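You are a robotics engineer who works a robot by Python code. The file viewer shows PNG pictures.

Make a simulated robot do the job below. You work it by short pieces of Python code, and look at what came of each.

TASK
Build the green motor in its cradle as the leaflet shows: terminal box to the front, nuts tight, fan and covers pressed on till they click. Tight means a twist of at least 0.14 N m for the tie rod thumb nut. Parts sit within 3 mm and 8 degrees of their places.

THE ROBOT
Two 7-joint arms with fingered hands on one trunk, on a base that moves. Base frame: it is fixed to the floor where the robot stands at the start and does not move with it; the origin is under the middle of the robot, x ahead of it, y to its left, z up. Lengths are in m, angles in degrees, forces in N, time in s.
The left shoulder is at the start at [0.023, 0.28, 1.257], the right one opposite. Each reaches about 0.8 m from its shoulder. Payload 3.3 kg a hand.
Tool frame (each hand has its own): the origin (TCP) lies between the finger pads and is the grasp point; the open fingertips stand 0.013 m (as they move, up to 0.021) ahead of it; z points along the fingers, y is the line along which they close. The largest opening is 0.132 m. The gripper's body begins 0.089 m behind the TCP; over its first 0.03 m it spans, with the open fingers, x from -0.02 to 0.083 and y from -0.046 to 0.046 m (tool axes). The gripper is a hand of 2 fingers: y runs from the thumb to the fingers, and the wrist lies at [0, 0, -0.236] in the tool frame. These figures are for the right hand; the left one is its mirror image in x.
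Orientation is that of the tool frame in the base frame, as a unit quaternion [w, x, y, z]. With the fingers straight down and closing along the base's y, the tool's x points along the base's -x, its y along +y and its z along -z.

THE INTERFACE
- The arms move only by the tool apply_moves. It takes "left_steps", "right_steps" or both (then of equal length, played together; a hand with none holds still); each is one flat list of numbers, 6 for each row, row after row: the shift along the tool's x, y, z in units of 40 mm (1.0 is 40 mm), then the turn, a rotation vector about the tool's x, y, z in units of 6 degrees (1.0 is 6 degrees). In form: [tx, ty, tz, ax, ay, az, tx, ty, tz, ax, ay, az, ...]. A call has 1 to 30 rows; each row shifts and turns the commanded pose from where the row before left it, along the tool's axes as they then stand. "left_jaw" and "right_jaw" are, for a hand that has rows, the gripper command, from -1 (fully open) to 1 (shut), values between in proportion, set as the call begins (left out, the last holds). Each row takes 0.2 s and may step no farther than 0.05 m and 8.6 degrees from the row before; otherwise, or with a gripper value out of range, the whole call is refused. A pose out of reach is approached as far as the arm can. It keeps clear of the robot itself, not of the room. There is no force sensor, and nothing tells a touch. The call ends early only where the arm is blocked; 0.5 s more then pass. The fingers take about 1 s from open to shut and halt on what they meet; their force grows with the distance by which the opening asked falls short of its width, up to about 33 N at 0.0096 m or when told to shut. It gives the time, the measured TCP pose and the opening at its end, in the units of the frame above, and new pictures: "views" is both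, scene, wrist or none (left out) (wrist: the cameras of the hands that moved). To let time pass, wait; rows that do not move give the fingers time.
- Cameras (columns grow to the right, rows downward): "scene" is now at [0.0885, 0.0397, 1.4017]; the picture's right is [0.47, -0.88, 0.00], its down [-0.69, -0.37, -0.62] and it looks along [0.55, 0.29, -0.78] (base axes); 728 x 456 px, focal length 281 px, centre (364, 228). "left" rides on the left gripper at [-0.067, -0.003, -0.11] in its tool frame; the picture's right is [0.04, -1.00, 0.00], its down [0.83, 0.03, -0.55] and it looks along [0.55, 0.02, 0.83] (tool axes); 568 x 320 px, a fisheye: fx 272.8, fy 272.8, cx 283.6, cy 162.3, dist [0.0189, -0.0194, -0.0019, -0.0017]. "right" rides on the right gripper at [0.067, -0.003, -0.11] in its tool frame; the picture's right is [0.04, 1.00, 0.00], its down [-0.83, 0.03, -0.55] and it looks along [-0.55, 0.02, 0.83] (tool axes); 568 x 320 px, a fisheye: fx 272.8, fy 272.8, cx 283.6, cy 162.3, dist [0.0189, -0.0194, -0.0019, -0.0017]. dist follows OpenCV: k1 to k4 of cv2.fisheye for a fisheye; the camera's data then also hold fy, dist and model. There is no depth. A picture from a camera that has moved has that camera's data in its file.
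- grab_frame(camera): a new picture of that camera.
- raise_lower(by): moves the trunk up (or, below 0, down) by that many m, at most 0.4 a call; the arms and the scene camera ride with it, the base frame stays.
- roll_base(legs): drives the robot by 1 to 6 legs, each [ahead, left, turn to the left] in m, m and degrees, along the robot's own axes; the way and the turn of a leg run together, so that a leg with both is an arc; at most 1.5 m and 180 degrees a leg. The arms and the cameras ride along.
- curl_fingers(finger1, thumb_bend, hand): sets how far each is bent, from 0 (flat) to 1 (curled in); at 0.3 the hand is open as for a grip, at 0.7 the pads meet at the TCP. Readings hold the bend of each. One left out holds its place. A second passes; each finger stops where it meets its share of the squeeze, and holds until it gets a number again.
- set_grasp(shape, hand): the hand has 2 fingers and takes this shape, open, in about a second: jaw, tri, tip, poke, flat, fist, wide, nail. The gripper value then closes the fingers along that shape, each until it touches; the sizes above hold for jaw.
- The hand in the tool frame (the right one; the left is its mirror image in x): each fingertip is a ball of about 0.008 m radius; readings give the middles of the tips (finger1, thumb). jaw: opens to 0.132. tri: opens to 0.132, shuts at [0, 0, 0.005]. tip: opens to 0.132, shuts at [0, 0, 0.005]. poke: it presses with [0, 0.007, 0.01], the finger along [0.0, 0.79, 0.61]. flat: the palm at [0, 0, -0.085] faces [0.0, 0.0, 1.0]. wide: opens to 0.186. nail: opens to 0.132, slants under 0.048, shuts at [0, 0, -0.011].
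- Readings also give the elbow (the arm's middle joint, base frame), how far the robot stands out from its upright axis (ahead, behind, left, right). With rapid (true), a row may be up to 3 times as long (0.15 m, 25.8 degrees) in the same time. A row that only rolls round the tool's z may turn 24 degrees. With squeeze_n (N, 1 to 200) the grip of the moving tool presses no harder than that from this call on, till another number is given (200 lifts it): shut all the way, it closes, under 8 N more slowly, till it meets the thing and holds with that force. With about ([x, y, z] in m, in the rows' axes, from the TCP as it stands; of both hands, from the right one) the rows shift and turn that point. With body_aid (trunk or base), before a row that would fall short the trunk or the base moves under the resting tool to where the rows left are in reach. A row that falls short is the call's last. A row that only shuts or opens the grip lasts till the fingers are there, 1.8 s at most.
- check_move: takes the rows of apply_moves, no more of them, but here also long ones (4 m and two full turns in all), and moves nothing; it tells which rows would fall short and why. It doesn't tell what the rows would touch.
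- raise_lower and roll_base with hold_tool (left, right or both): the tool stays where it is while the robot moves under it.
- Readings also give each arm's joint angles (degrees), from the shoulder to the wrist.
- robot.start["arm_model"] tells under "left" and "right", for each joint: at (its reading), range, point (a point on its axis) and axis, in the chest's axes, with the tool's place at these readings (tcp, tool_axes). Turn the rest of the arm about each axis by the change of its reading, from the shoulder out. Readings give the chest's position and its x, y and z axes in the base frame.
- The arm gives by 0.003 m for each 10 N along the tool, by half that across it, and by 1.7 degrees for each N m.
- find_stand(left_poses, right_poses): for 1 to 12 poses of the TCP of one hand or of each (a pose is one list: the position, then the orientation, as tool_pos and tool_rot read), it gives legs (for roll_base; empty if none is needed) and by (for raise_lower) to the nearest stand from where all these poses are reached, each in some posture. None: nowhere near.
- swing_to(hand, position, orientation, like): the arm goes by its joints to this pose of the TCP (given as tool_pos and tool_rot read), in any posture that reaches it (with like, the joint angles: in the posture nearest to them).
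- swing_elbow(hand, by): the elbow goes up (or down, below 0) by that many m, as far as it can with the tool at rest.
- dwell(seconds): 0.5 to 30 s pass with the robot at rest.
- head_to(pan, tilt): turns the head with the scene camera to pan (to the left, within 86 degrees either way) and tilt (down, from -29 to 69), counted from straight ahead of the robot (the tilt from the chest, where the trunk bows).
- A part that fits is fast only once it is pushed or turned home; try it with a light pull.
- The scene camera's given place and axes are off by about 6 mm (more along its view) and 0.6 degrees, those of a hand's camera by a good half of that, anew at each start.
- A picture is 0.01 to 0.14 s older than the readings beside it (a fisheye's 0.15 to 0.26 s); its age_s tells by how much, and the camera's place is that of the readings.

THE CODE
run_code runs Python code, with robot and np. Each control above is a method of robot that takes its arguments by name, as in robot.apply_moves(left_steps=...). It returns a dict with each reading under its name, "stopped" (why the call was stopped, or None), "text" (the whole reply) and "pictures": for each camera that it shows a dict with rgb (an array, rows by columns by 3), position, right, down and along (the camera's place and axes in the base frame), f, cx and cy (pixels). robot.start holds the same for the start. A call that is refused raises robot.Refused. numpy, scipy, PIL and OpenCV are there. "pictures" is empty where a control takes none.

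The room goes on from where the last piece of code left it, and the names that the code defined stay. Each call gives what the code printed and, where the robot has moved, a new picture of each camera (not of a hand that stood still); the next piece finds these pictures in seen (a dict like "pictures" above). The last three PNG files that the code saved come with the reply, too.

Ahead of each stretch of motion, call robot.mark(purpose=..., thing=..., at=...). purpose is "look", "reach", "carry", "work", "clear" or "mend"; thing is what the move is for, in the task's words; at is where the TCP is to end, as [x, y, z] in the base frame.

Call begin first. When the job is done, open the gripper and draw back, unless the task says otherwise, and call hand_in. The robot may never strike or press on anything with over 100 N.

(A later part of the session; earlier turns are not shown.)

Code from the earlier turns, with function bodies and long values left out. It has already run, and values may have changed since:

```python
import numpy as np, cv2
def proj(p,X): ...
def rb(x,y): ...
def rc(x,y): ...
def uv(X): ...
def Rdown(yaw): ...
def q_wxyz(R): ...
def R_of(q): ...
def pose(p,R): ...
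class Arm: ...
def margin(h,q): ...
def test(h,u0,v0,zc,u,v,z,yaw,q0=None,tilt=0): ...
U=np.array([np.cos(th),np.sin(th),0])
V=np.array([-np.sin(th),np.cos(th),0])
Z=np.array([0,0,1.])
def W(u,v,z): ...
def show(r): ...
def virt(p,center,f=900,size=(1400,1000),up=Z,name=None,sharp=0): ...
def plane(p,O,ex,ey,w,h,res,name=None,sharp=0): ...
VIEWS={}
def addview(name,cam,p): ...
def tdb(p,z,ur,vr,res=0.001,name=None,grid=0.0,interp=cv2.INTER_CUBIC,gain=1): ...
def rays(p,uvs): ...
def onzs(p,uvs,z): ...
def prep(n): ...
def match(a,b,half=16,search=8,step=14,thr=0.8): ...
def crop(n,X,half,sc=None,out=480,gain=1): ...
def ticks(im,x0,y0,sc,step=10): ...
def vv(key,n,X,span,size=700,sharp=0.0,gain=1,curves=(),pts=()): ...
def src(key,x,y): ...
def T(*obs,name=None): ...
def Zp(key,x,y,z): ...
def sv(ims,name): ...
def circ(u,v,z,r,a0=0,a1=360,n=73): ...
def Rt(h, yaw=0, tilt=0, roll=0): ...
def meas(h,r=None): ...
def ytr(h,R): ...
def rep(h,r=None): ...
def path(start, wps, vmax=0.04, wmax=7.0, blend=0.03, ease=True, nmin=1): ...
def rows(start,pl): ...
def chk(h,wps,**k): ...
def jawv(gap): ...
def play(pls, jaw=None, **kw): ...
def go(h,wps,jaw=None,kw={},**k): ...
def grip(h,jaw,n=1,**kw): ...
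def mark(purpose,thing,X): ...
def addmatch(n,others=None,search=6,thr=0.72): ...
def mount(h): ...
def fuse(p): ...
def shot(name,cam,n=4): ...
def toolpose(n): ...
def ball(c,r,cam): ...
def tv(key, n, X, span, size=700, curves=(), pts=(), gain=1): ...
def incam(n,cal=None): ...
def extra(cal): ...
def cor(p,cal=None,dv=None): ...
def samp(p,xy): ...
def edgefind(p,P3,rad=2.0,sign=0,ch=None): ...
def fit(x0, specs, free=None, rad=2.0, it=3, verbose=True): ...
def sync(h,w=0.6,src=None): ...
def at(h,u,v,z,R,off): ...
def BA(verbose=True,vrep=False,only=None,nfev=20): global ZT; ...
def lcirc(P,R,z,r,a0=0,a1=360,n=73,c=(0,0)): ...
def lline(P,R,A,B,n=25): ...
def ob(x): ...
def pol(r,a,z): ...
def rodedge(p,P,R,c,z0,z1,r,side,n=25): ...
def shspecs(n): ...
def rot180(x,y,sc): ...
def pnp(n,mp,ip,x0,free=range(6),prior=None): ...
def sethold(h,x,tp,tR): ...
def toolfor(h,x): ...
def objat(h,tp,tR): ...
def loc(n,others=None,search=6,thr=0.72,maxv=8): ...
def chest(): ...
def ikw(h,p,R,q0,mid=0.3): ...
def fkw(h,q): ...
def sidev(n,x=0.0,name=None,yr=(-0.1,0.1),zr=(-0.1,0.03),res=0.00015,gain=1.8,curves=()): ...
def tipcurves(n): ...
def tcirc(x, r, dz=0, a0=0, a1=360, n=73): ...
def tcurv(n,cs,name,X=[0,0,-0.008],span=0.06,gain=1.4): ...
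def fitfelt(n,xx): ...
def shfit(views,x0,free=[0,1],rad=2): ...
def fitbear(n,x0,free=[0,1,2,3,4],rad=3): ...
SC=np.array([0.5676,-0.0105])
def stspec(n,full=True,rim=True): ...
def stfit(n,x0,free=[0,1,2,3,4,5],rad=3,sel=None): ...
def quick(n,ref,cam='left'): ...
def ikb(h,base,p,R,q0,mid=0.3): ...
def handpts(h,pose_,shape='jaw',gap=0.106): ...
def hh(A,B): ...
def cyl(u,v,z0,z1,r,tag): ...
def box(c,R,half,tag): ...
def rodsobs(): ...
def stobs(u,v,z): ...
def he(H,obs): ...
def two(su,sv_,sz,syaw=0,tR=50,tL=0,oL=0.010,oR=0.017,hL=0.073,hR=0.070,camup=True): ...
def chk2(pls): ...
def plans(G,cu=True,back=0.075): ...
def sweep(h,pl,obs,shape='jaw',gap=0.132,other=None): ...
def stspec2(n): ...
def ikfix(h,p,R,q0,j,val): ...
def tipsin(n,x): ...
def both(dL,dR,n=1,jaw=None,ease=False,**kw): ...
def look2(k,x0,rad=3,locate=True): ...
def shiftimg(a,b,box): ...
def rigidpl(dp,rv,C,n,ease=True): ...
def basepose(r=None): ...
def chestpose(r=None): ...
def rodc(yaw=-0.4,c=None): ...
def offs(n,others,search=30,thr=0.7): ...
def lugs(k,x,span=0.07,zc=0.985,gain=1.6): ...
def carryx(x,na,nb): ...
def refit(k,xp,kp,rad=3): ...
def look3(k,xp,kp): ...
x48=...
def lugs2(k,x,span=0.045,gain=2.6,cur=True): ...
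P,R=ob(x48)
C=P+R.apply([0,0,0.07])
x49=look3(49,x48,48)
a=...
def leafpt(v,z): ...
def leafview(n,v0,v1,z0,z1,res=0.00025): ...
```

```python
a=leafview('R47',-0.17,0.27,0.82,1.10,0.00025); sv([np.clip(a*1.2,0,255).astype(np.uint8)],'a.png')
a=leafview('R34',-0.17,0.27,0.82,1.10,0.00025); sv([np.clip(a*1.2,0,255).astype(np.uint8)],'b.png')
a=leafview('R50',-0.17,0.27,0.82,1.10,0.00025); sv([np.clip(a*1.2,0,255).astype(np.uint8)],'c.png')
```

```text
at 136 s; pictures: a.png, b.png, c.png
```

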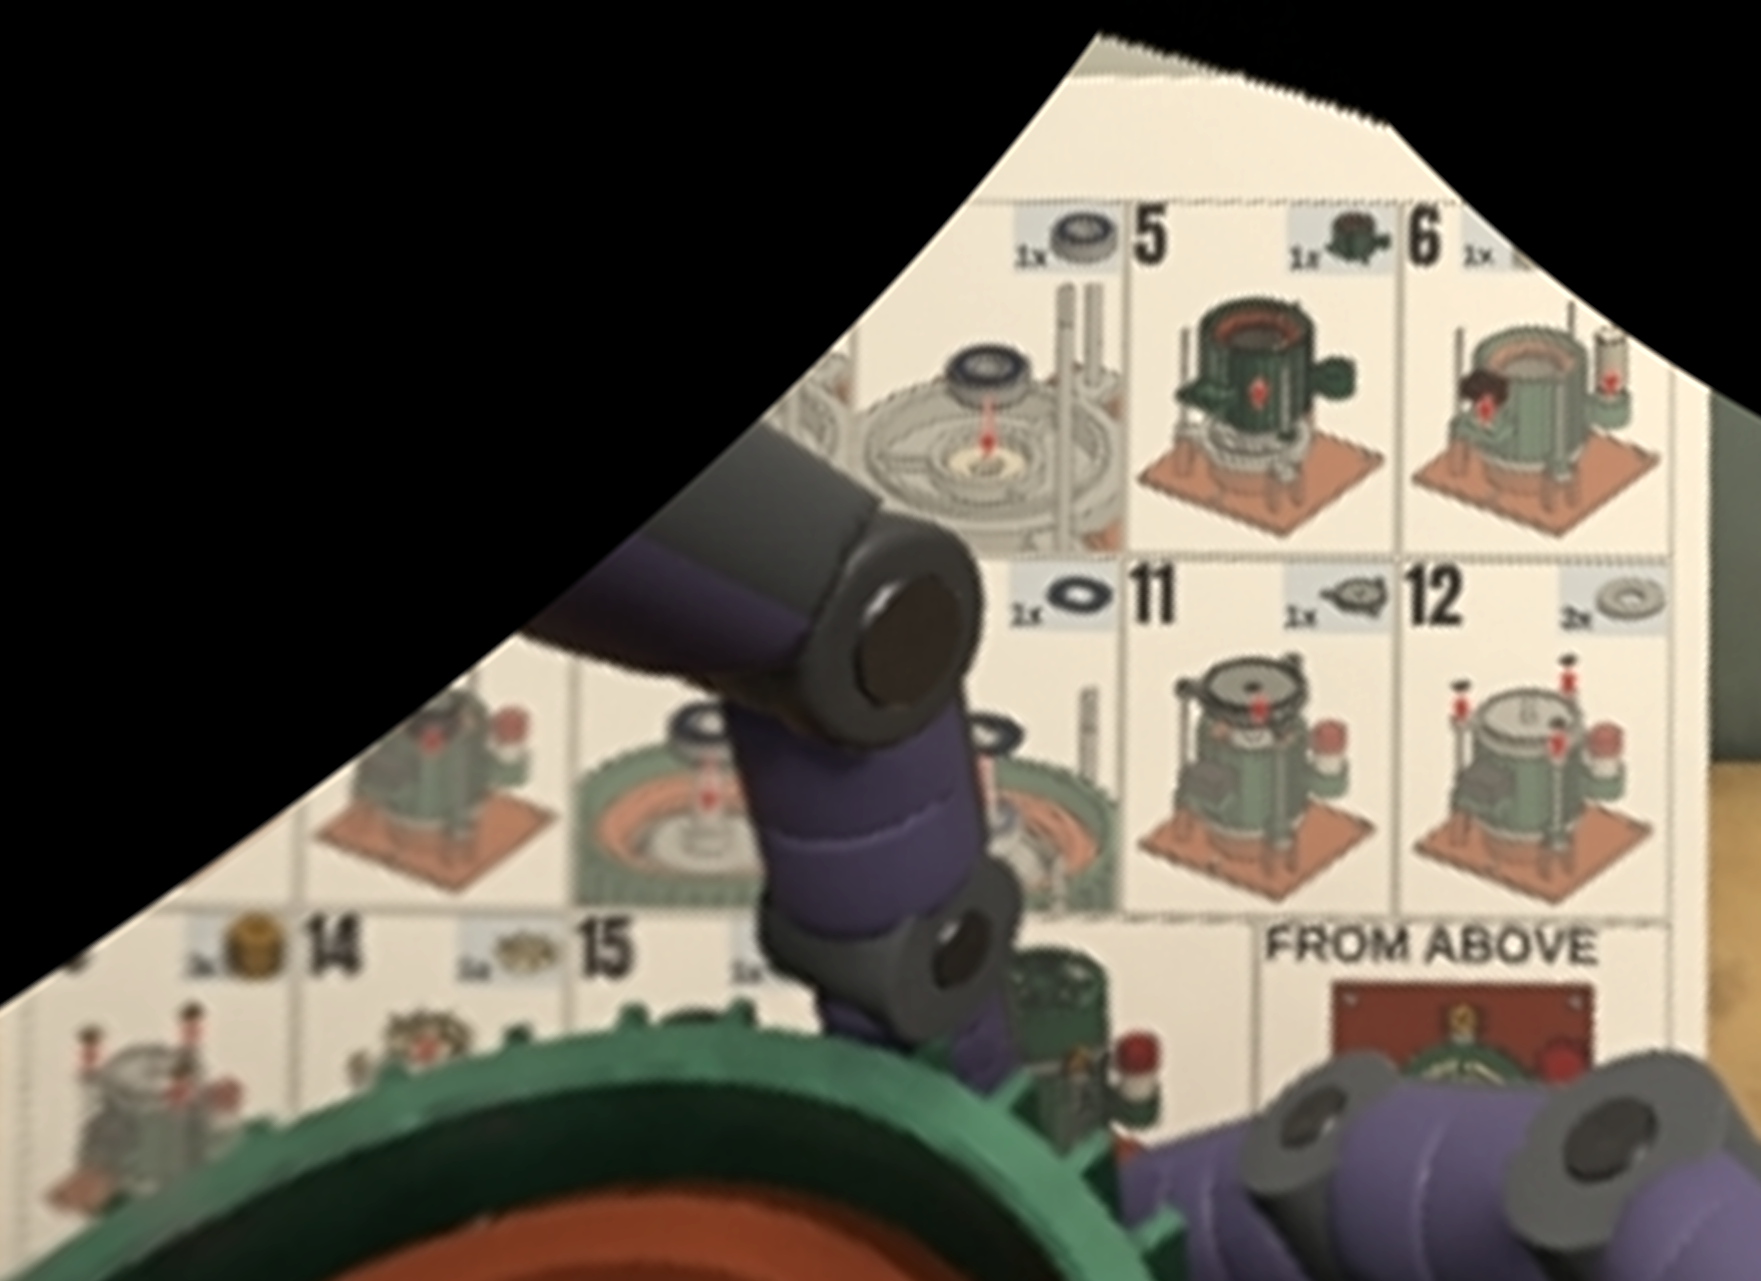

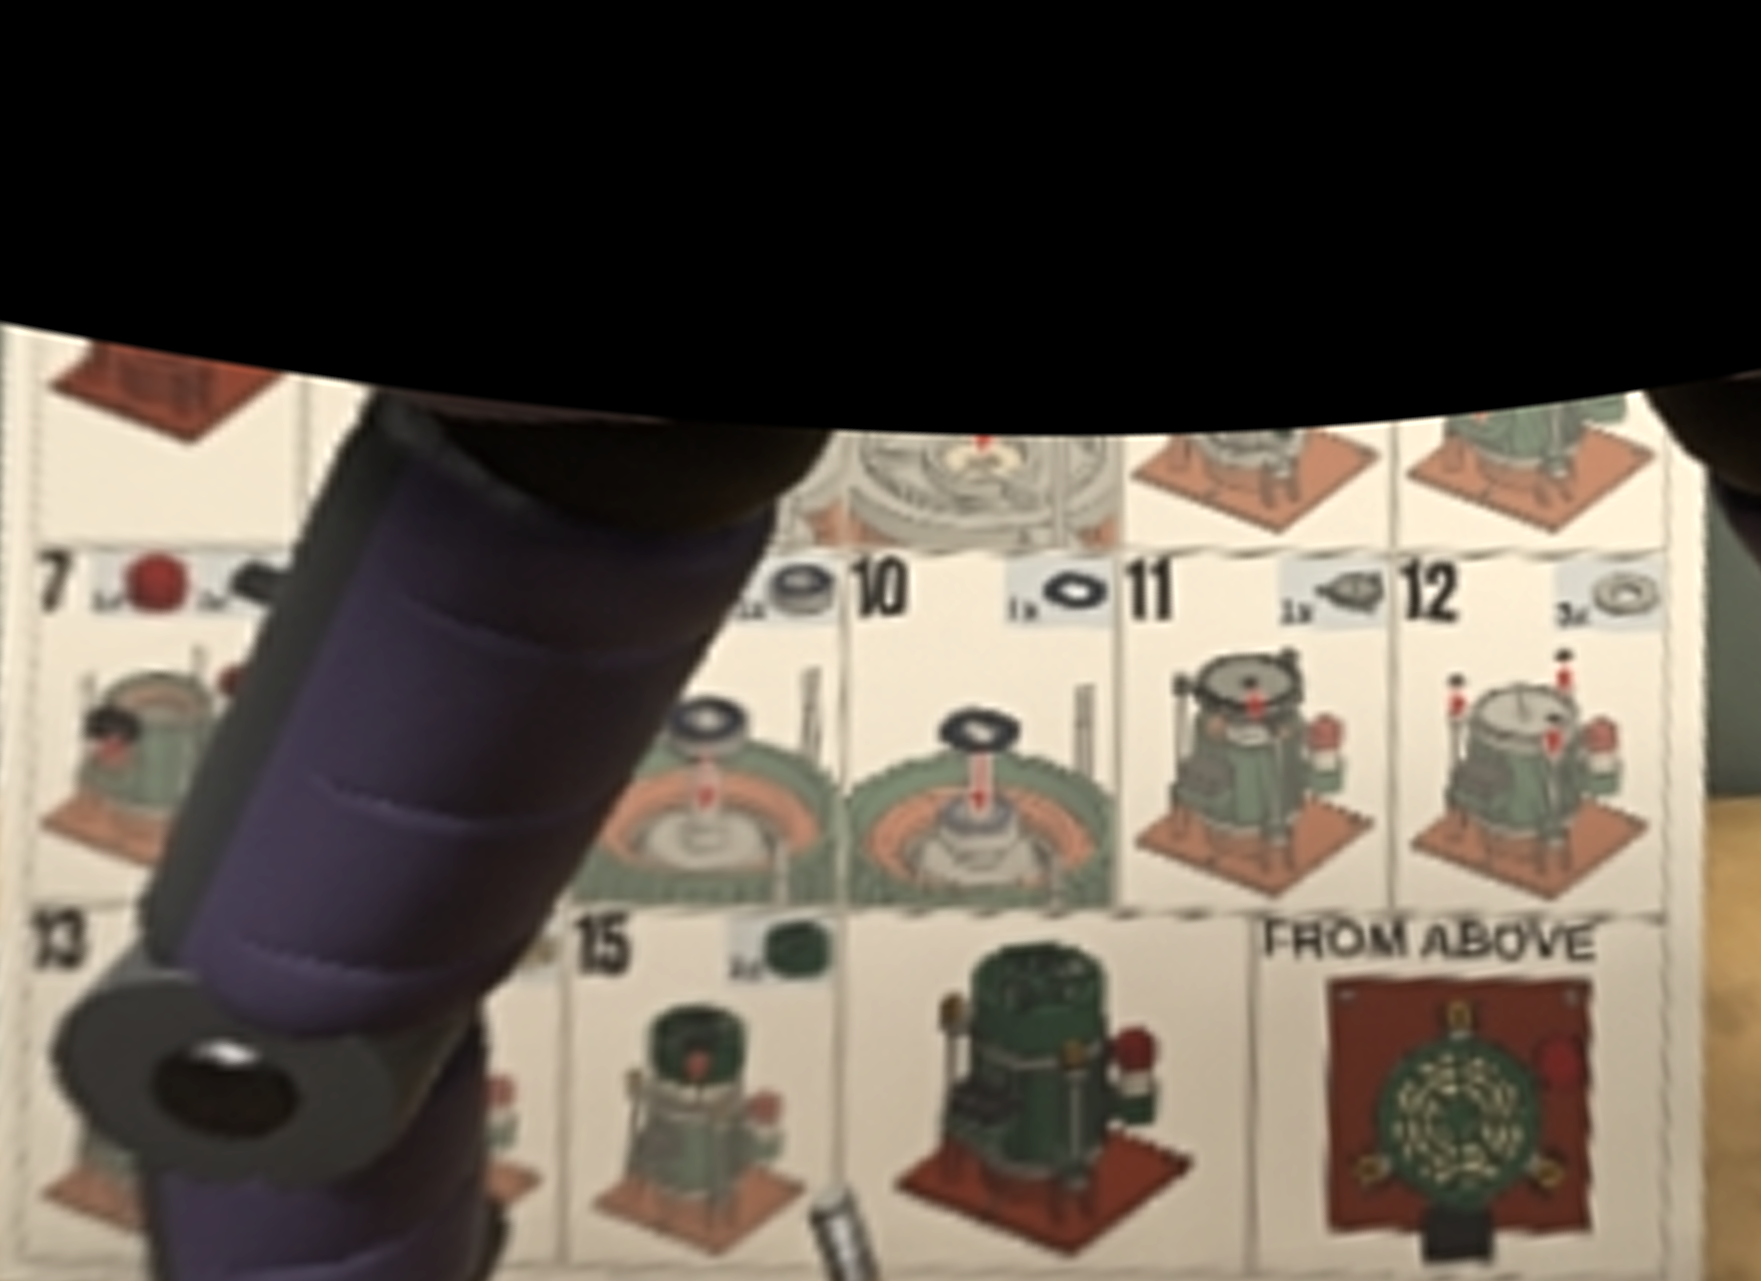

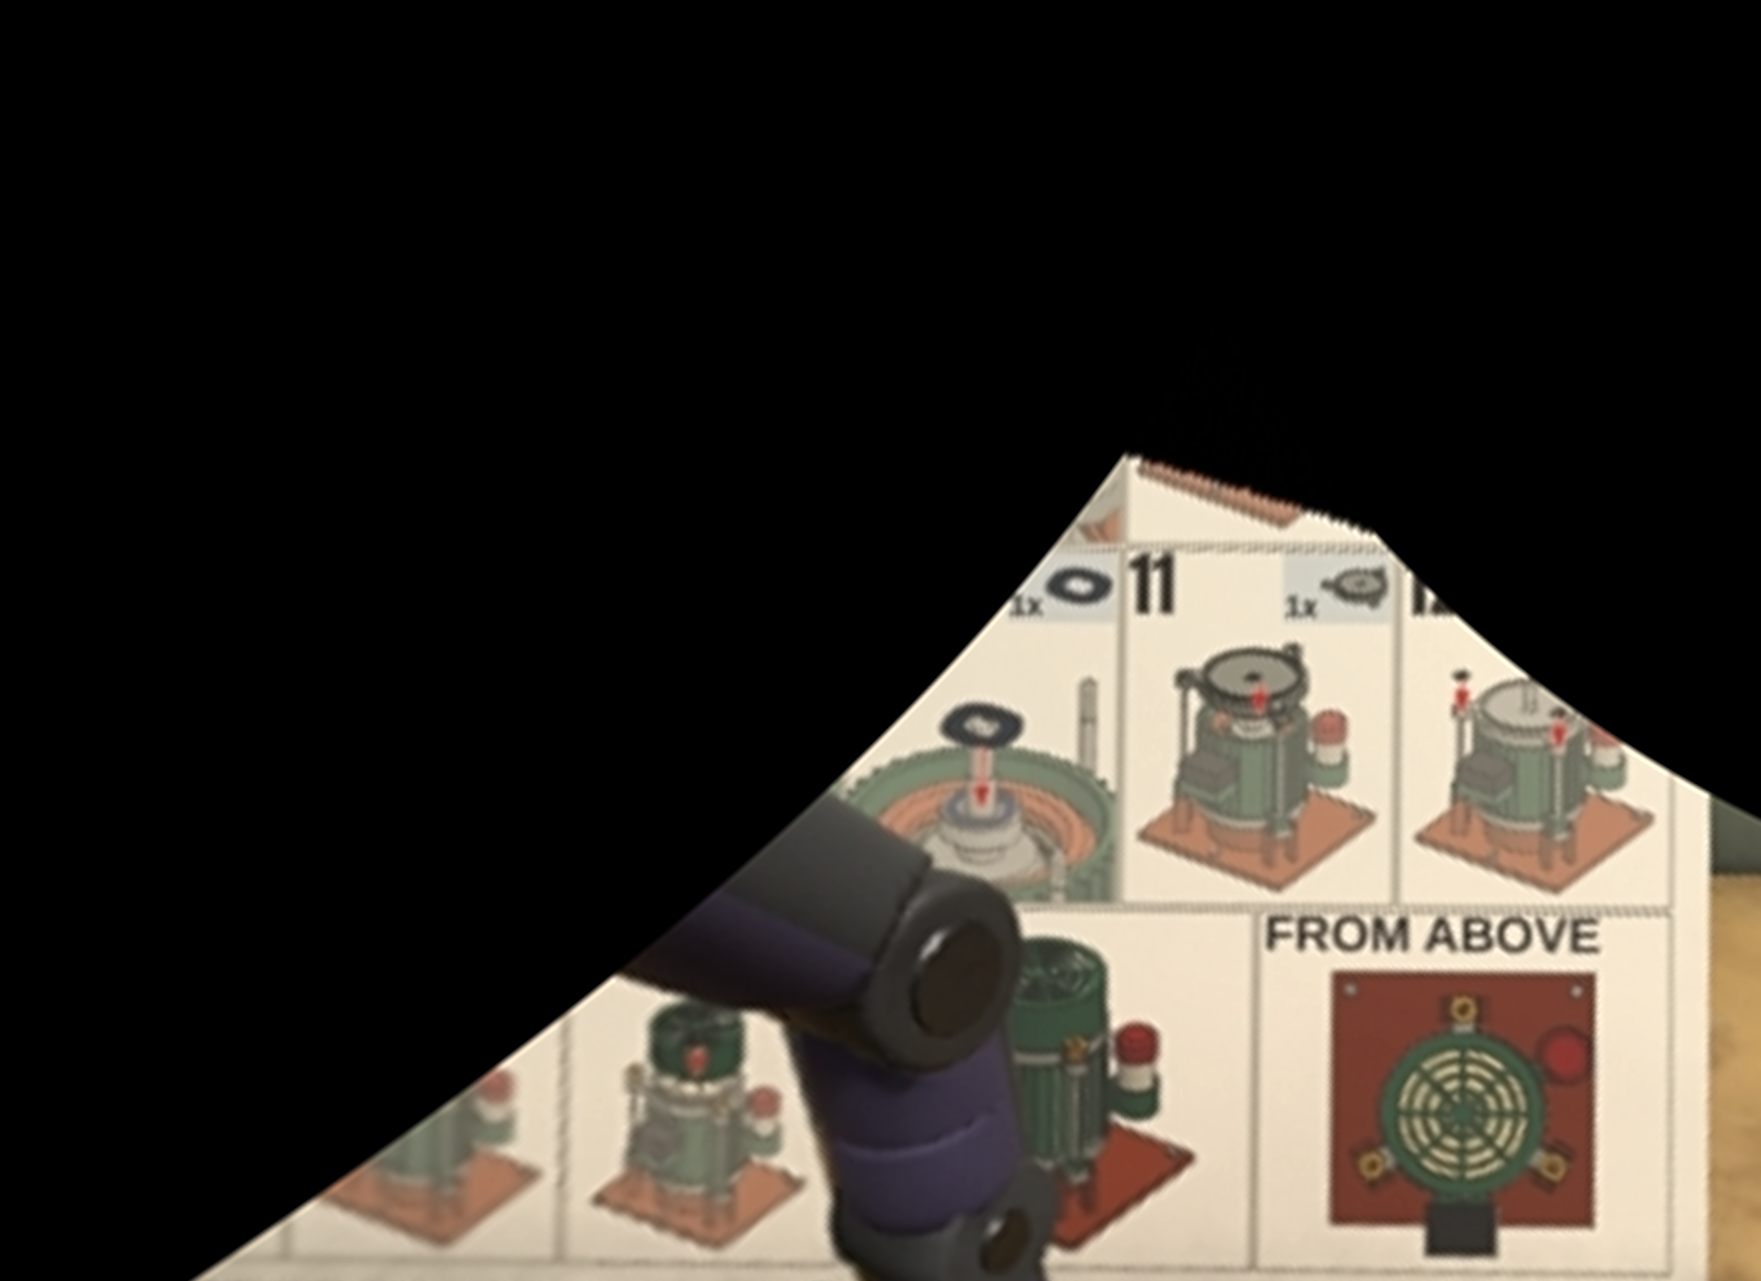

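```python
def near(X,k=6,excl=()):
    o=[]
    for n in VIEWS:
        if n in excl or n[1:] in('42','43') and n[0]!='S': continue
        p=cor(n); d=X-p['position']
        if d@p['along']<0.25*np.linalg.norm(d): continue
        m=proj(p,X); H,W_=p['rgb'].shape[:2]
        if 12<m[0]<W_-12 and 12<m[1]<H-12: o.append((round(float(np.linalg.norm(d)),3),n))
    return sorted(o)[:k]
def gal(X,span,names,size=300,gain=1.5,curves=(),key='',cols=6):
    ims=[vv(key+n,n,X,span,size=size,gain=gain,curves=curves) for n in names]
    while len(ims)%cols and len(ims)>cols: ims.append(ims[0]*0)
    return np.vstack([np.hstack(ims[i:i+cols]) for i in range(0,len(ims),cols)])
XC,XB,XR,XL=W(0.546,0.236,0.853),W(0.545,0.13,0.83),W(0.515,0.745,0.83),W(0.553,-0.21,0.83)
out=[]
for X in(XC,XB): 
    l=near(X,12); print(l); out.append(gal(X,0.11,[n for d,n in l]))
sv([np.vstack(out)],'a.png'); out=[]
for X in(XR,XL): 
    l=near(X,12); print(l); out.append(gal(X,0.11,[n for d,n in l]))
sv([np.vstack(out)],'b.png')
```

```text
[(0.18, 'L12'), (0.182, 'L10'), (0.298, 'R6'), (0.299, 'L18'), (0.366, 'L37'), (0.371, 'L38'), (0.371, 'L39'), (0.378, 'R49'), (0.378, 'R50'), (0.384, 'R48'), (0.386, 'L35'), (0.399, 'L40')]
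[(0.167, 'L16'), (0.176, 'L17'), (0.211, 'L15'), (0.213, 'L14'), (0.217, 'L20'), (0.217, 'R7'), (0.218, 'L19'), (0.231, 'L18'), (0.232, 'L13'), (0.235, 'R6'), (0.264, 'L12'), (0.266, 'L10')]
[(0.51, 'R38'), (0.51, 'R39'), (0.511, 'R37'), (0.529, 'R40'), (0.548, 'R35'), (0.549, 'R36'), (0.582, 'L9'), (0.597, 'L1'), (0.605, 'R41'), (0.634, 'L0'), (0.819, 'S36'), (0.932, 'S1')]
[(0.252, 'L19'), (0.254, 'L20'), (0.257, 'R7'), (0.258, 'L14'), (0.258, 'L15'), (0.26, 'L18'), (0.272, 'L13'), (0.275, 'R6'), (0.331, 'R13'), (0.331, 'R21'), (0.331, 'R8'), (0.346, 'R34')]
at 136 s; pictures: a.png, b.png
```

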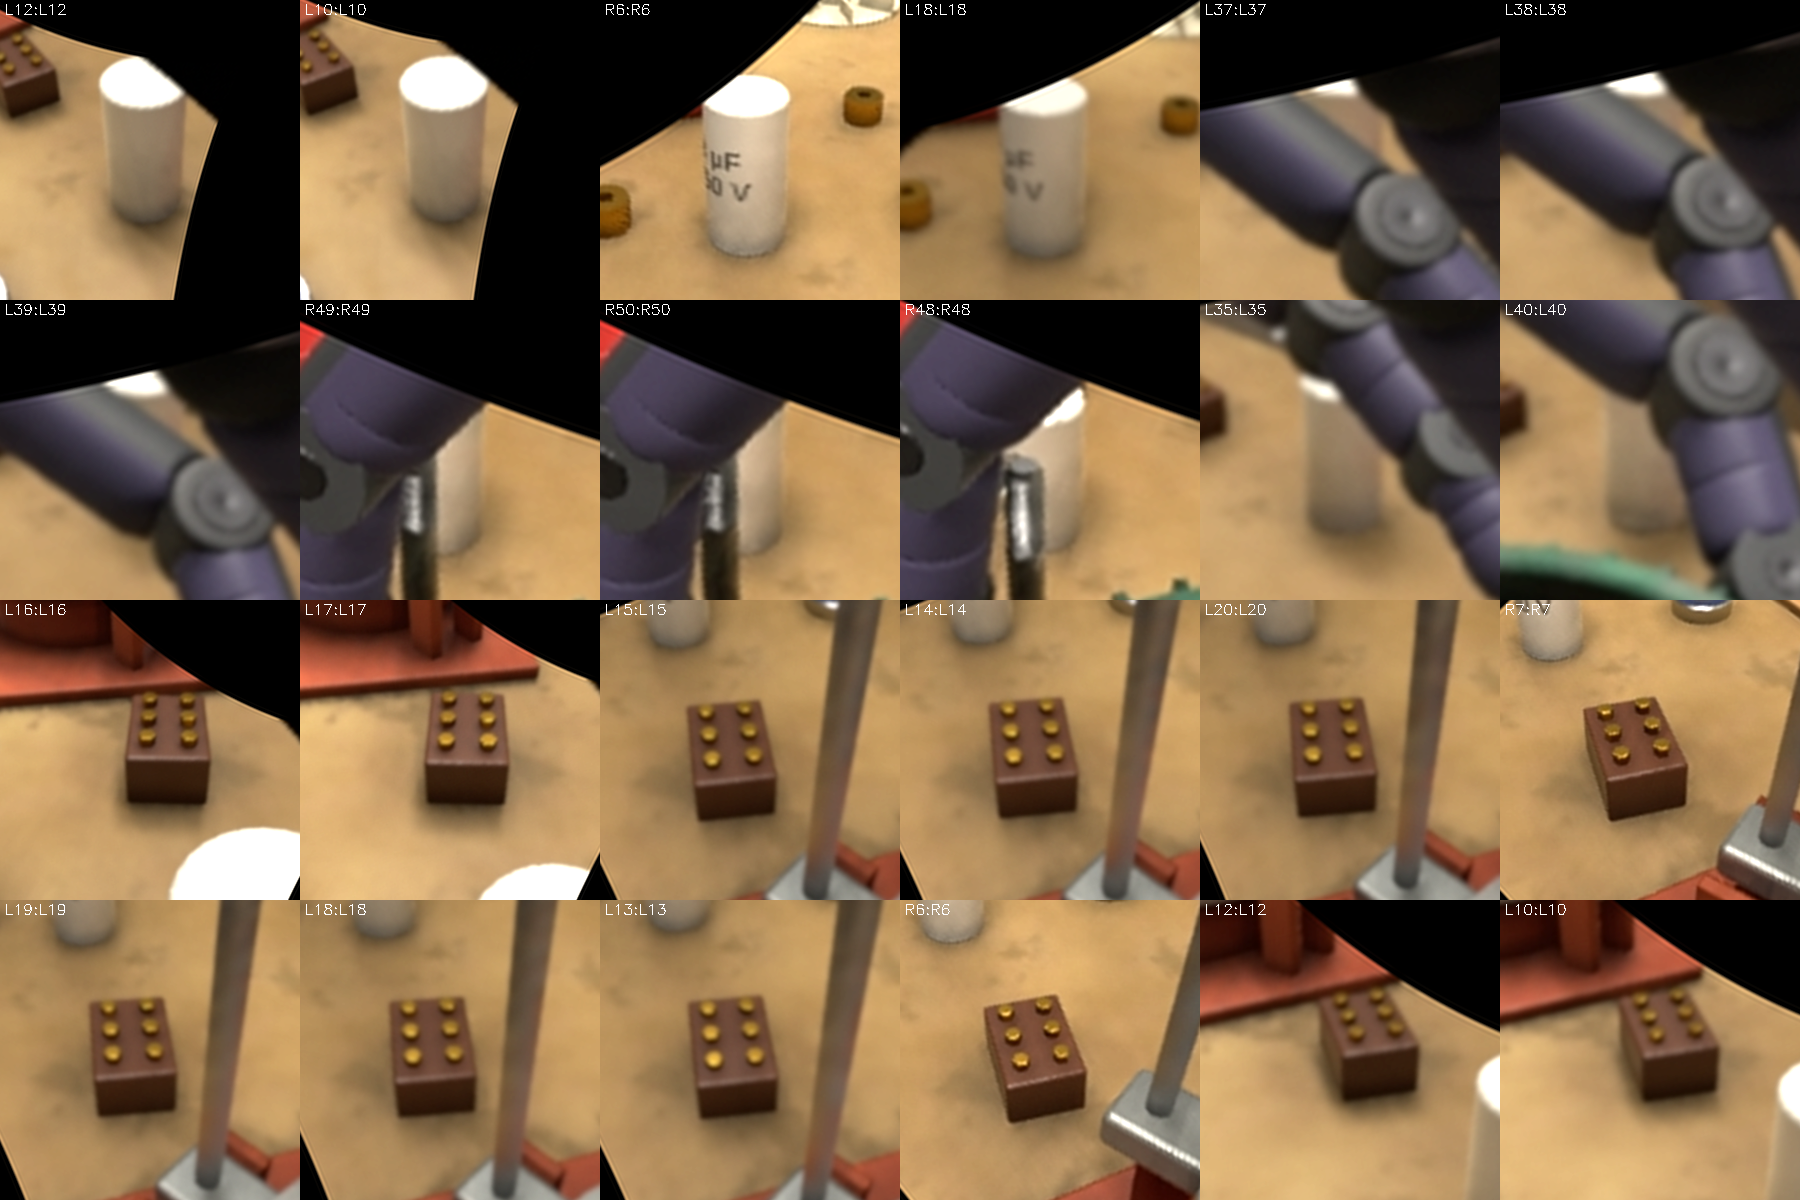

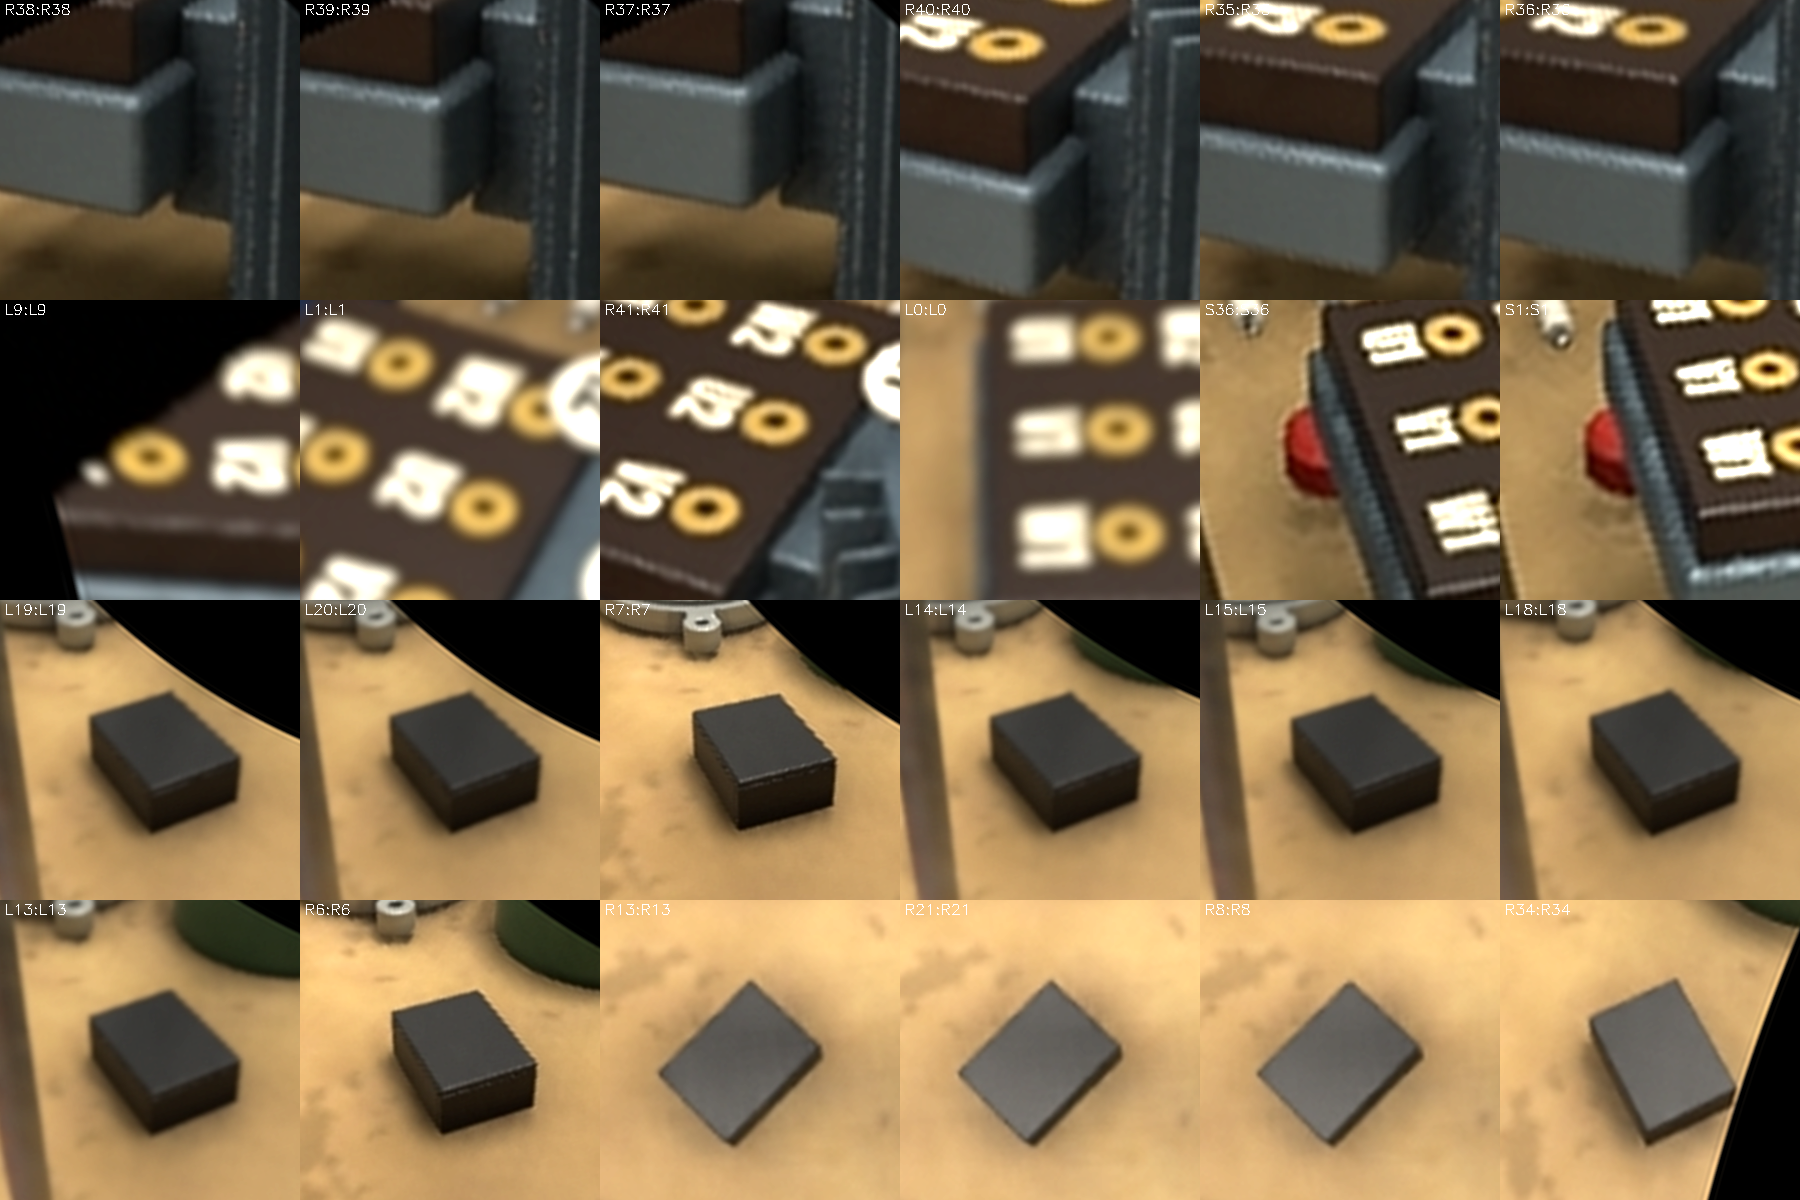

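```python
def P_(n): return cor(n) if isinstance(n,str) else n
def cylspec(n,x,parts='tsb',zs=(0.1,0.9),kw={}):
    p=P_(n); out=[]
    P,R=ob(x); d=R.inv().apply(p['position']-P); az=np.degrees(np.arctan2(d[1],d[0]))
    if 't' in parts: out.append((n,lambda x:lcirc(*ob(x),x[7],x[6],az+95,az+265,36),kw))
    if 'n' in parts: out.append((n,lambda x:lcirc(*ob(x),x[7],x[6],az-70,az+70,30),kw))
    if 'b' in parts: out.append((n,lambda x:lcirc(*ob(x),0,x[6],az-65,az+65,30),kw))
    for s,c in((1,'l'),(-1,'r')):
        if 's' in parts or c in parts: out.append((n,lambda x,s=s:rodedge(p,*ob(x),(0,0),zs[0]*x[7],zs[1]*x[7],x[6],s,20),kw))
    return out
def boxspec(n,x,inner=False,kw={},skip=()):
    p=P_(n); P,R=ob(x); d=R.inv().apply(p['position']-P)-[0,0,x[8]/2]; hf=np.array([x[6],x[7],x[8]/2]); out=[]
    vis=lambda ax,s: s*d[ax]>hf[ax]
    k=0
    for ax in range(3):
        o=[i for i in range(3) if i!=ax]
        for s0 in(1,-1):
            for s1 in(1,-1):
                v0,v1=vis(o[0],s0),vis(o[1],s1); k+=1
                if k in skip: continue
                if v0!=v1 or (inner and v0 and v1):
                    A=np.zeros(3);A[o[0]]=s0;A[o[1]]=s1;B=A.copy();A[ax]=-0.8;B[ax]=0.8
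                    out.append((n,lambda x,A=A,B=B:lline(*ob(x),A*[x[6],x[7],x[8]/2]+[0,0,x[8]/2],B*[x[6],x[7],x[8]/2]+[0,0,x[8]/2],14),kw))
    return out
def showfit(x,specs,span,zc,size=360,gain=1.5,cols=5):
    names=list(dict.fromkeys(s[0] for s in specs)); X=W(x[0],x[1],x[2]+zc)
    ims=[vv('f'+n,n,X,span,size=size,gain=gain,curves=[s[1](x) for s in specs if s[0]==n]) for n in names]
    while len(ims)%cols: ims.append(ims[0]*0)
    return np.vstack([np.hstack(ims[i:i+cols]) for i in range(0,len(ims),cols)])
xc=np.array([0.546,0.236,0.82,0,0,0,0.014,0.060])
for rad in(5,2.5):
    sp=cylspec('L10',xc,'nsb')+cylspec('R6',xc,'nsb')+cylspec('R45',xc,'t')+cylspec('S21',xc,'ts')+cylspec('S36',xc,'ts')
    xc=fit(xc,sp,free=[0,1,6,7],rad=rad,it=5)
o=[showfit(xc,sp,0.1,0.03)]
xb=np.array([0.542,0.128,0.82,0,0,0,0.014,0.0195,0.018])
for rad in(6,2.5):
    sp=sum([boxspec(n,xb) for n in('L16','R7','L14','L10','S21')],[]); xb=fit(xb,sp,free=[0,1,5,6,7,8],rad=rad,it=5)
o.append(showfit(xb,sp,0.09,0.01))
xl=np.array([0.550,-0.208,0.82,0,0,np.radians(46),0.017,0.023,0.019])
for rad in(6,2.5):
    sp=sum([boxspec(n,xl) for n in('L19','R7','R13','R34','S21')],[]); xl=fit(xl,sp,free=[0,1,5,6,7,8],rad=rad,it=5)
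o.append(showfit(xl,sp,0.09,0.01))
sv([np.vstack(o)],'a.png'); print(np.degrees([xb[5],xl[5]]))
sv([gal(XR+[0,0,0.04],0.3,['S0','S42','S50','S36','R41','R44'],size=450,cols=3)],'b.png')
```

```text
fit [0.5428 0.2299 0.82   0.     0.     0.     0.0146 0.0588] n [30, 6, 11, 20, 26, 17, 19, 20, 31, 36, 11, 20, 36, 14, 20] mad [0.24, 1.07, 0.88, 0.13, 0.15, 1.11, 0.42, 0.44, 0.2, 0.08, 0.36, 0.2, 0.06, 0.29, 0.31]
fit [0.5428 0.2299 0.82   0.     0.     0.     0.0147 0.0588] n [30, 5, 13, 20, 26, 18, 19, 20, 31, 36, 12, 20, 36, 15, 20] mad [0.25, 1.0, 0.96, 0.23, 0.15, 1.13, 0.53, 0.39, 0.18, 0.07, 0.48, 0.22, 0.07, 0.29, 0.37]
fit [ 0.538   0.1294  0.82    0.      0.     -0.1895  0.0135  0.0194  0.0208] n [14, 8, 1, 14, 7, 14, 14, 14, 14, 14, 14, 14, 14, 14, 14, 4, 14, 2, 14, 10, 9, 14, 14, 14, 14, 14, 14, 14, 14, 14] mad [0.1, 0.15, 0.1, 0.22, 0.58, 0.4, 0.02, 0.32, 0.07, 0.79, 0.06, 0.9, 0.47, 0.12, 0.13, 1.05, 0.18, 1.15, 0.12, 0.82, 0.59, 0.09, 0.17, 0.08, 0.54, 0.04, 0.19, 0.1, 0.2, 0.34]
fit [ 0.5381  0.1294  0.82    0.      0.     -0.2133  0.0138  0.0194  0.0206] n [14, 7, 11, 13, 14, 14, 14, 14, 14, 14, 14, 14, 14, 14, 14, 12, 14, 14, 14, 12, 11, 14, 14, 14, 14, 14, 14, 14, 14, 14] mad [0.16, 0.11, 0.72, 0.78, 0.13, 0.31, 0.13, 0.29, 0.41, 0.46, 0.19, 0.92, 0.49, 0.15, 0.73, 0.9, 0.32, 0.13, 0.26, 0.73, 0.66, 0.42, 0.29, 0.18, 0.39, 0.06, 0.07, 0.06, 0.25, 0.28]
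fit [ 0.5478 -0.207   0.82    0.      0.      0.7747  0.0178  0.0237  0.0201] n [14, 14, 14, 14, 14, 14, 14, 14, 14, 14, 14, 14, 14, 14, 14, 14, 14, 14, 14, 14, 14, 14, 14, 0, 14, 14, 14, 14, 14, 14] mad [0.15, 0.18, 0.17, 0.37, 0.34, 0.53, 0.05, 0.21, 0.17, 0.12, 0.04, 0.09, 0.55, 0.21, 0.08, 0.07, 0.1, 0.18, 0.18, 0.04, 0.07, 0.14, 0.04, None, 0.08, 0.07, 0.08, 0.26, 0.09, 0.24]
fit [ 0.5479 -0.2069  0.82    0.      0.      0.7754  0.0178  0.0237  0.0201] n [14, 14, 14, 14, 14, 14, 14, 14, 14, 14, 14, 14, 14, 14, 14, 14, 14, 14, 14, 14, 14, 14, 14, 0, 14, 14, 14, 14, 14, 14] mad [0.07, 0.17, 0.07, 0.31, 0.27, 0.54, 0.07, 0.21, 0.2, 0.06, 0.05, 0.06, 0.56, 0.07, 0.05, 0.07, 0.06, 0.05, 0.24, 0.07, 0.07, 0.18, 0.06, None, 0.07, 0.08, 0.07, 0.37, 0.08, 0.27]
[-12.2185  44.4255]
at 136 s; pictures: a.png, b.png
```

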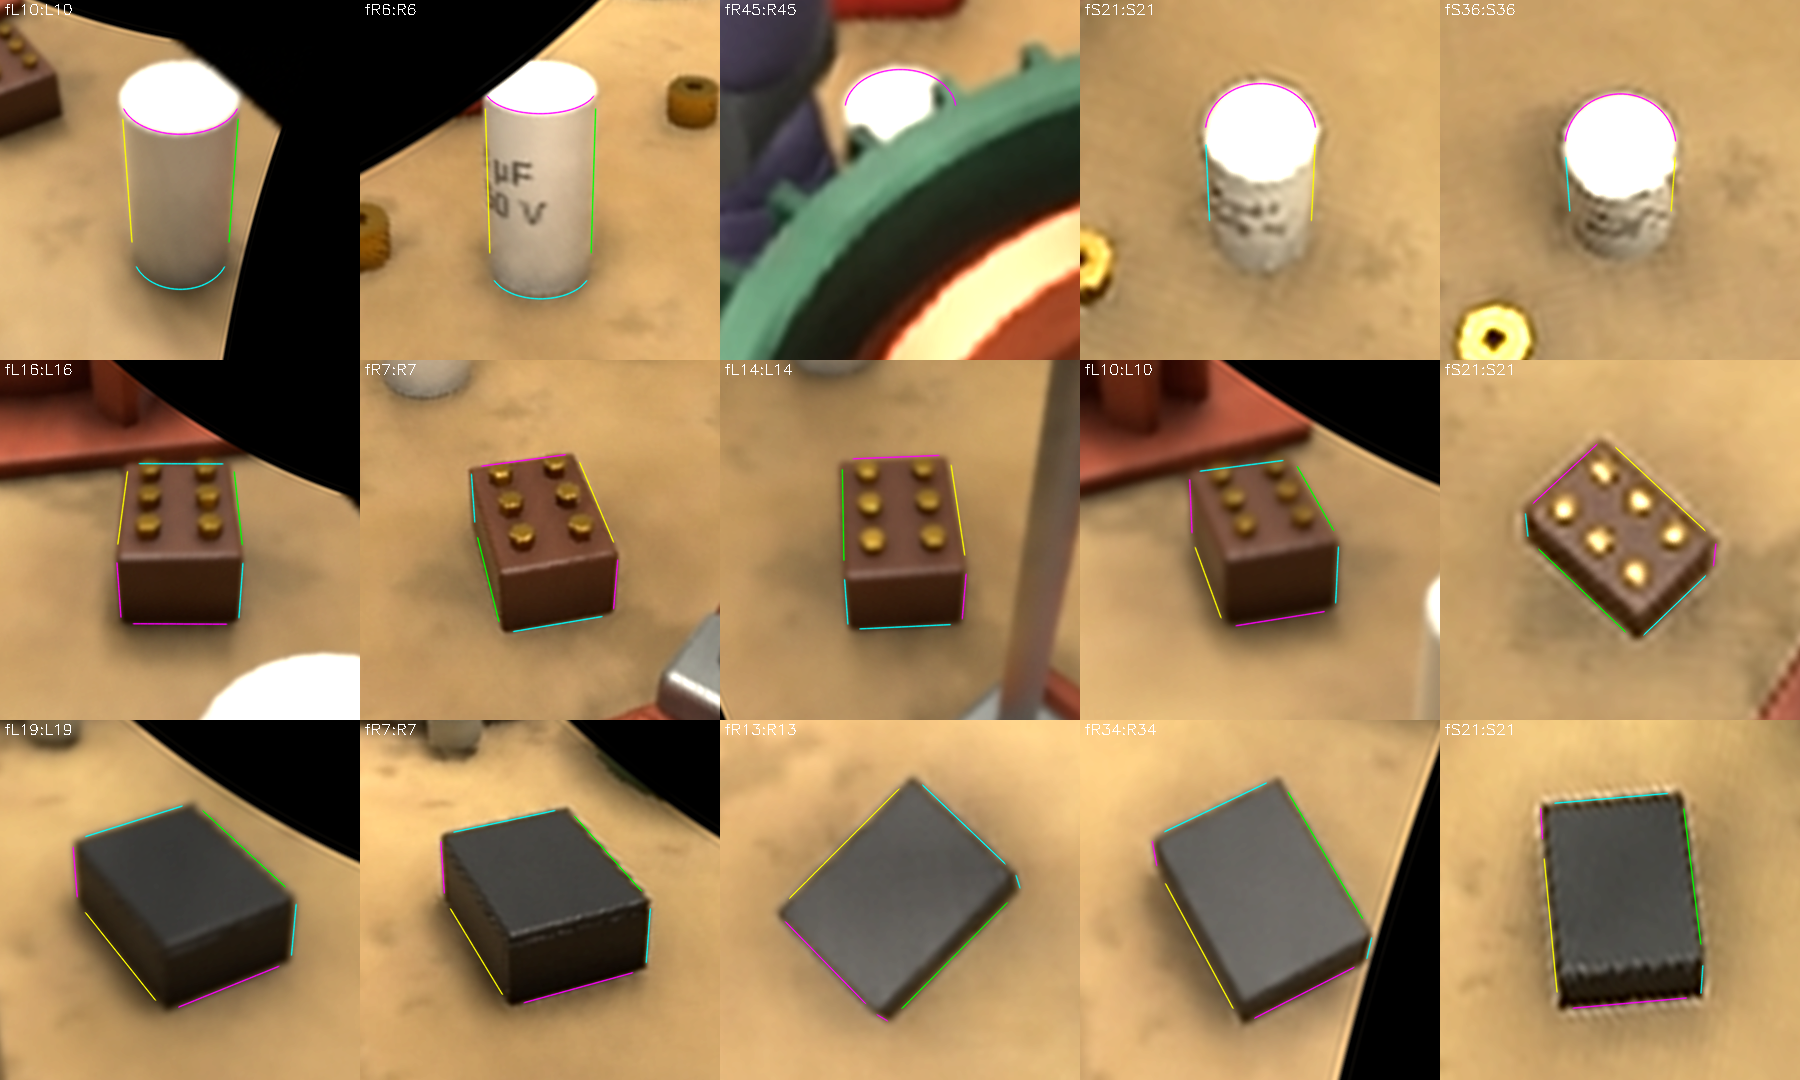

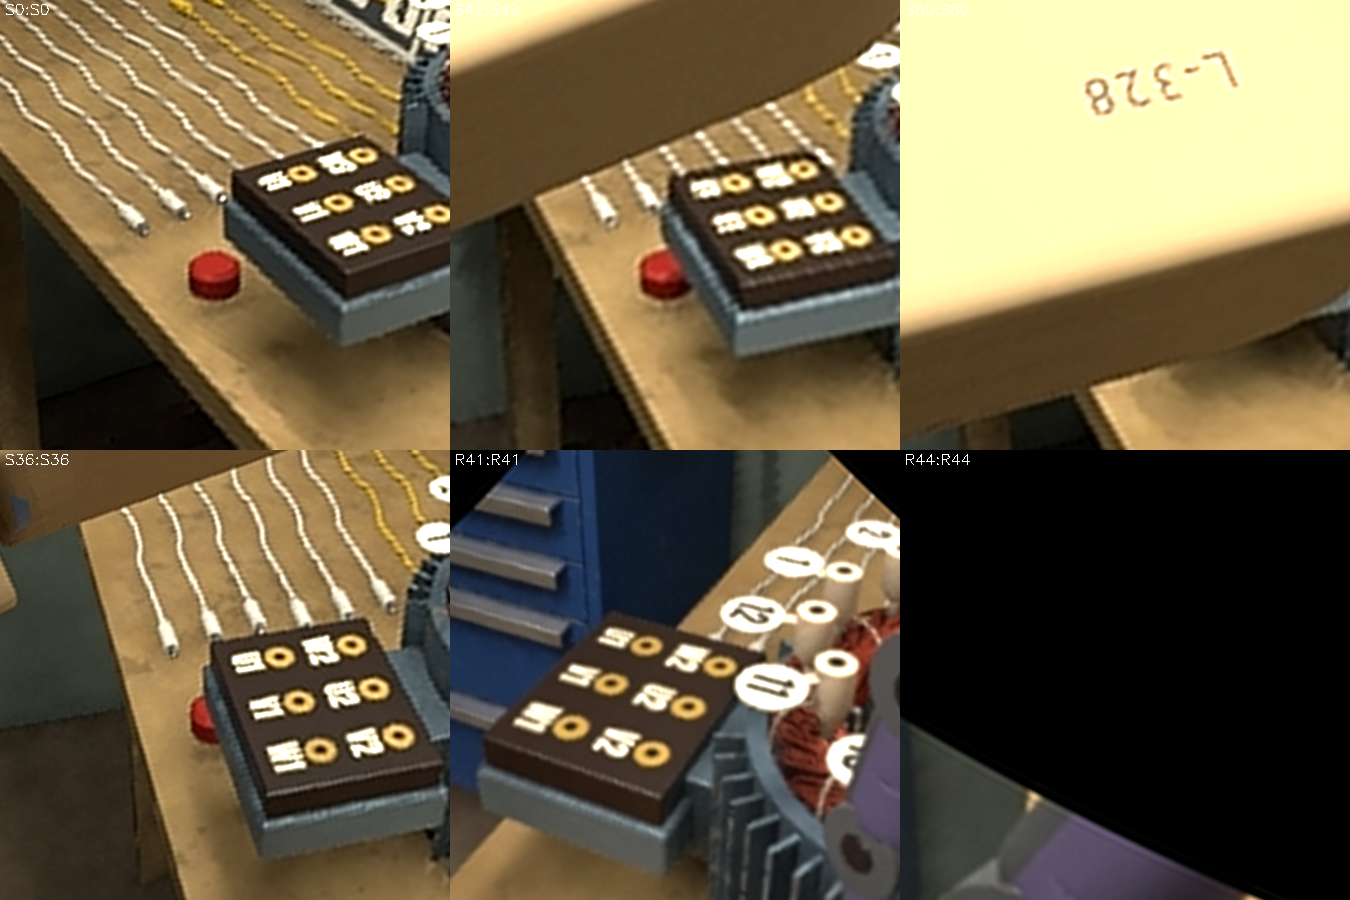

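```python
sv([gal(W(0.52,0.70,0.89),0.3,['S0','S42','S36','R41','R35','L0'],size=600,cols=3,key='')],'a.png')
```

```text
at 136 s; pictures: a.png
```

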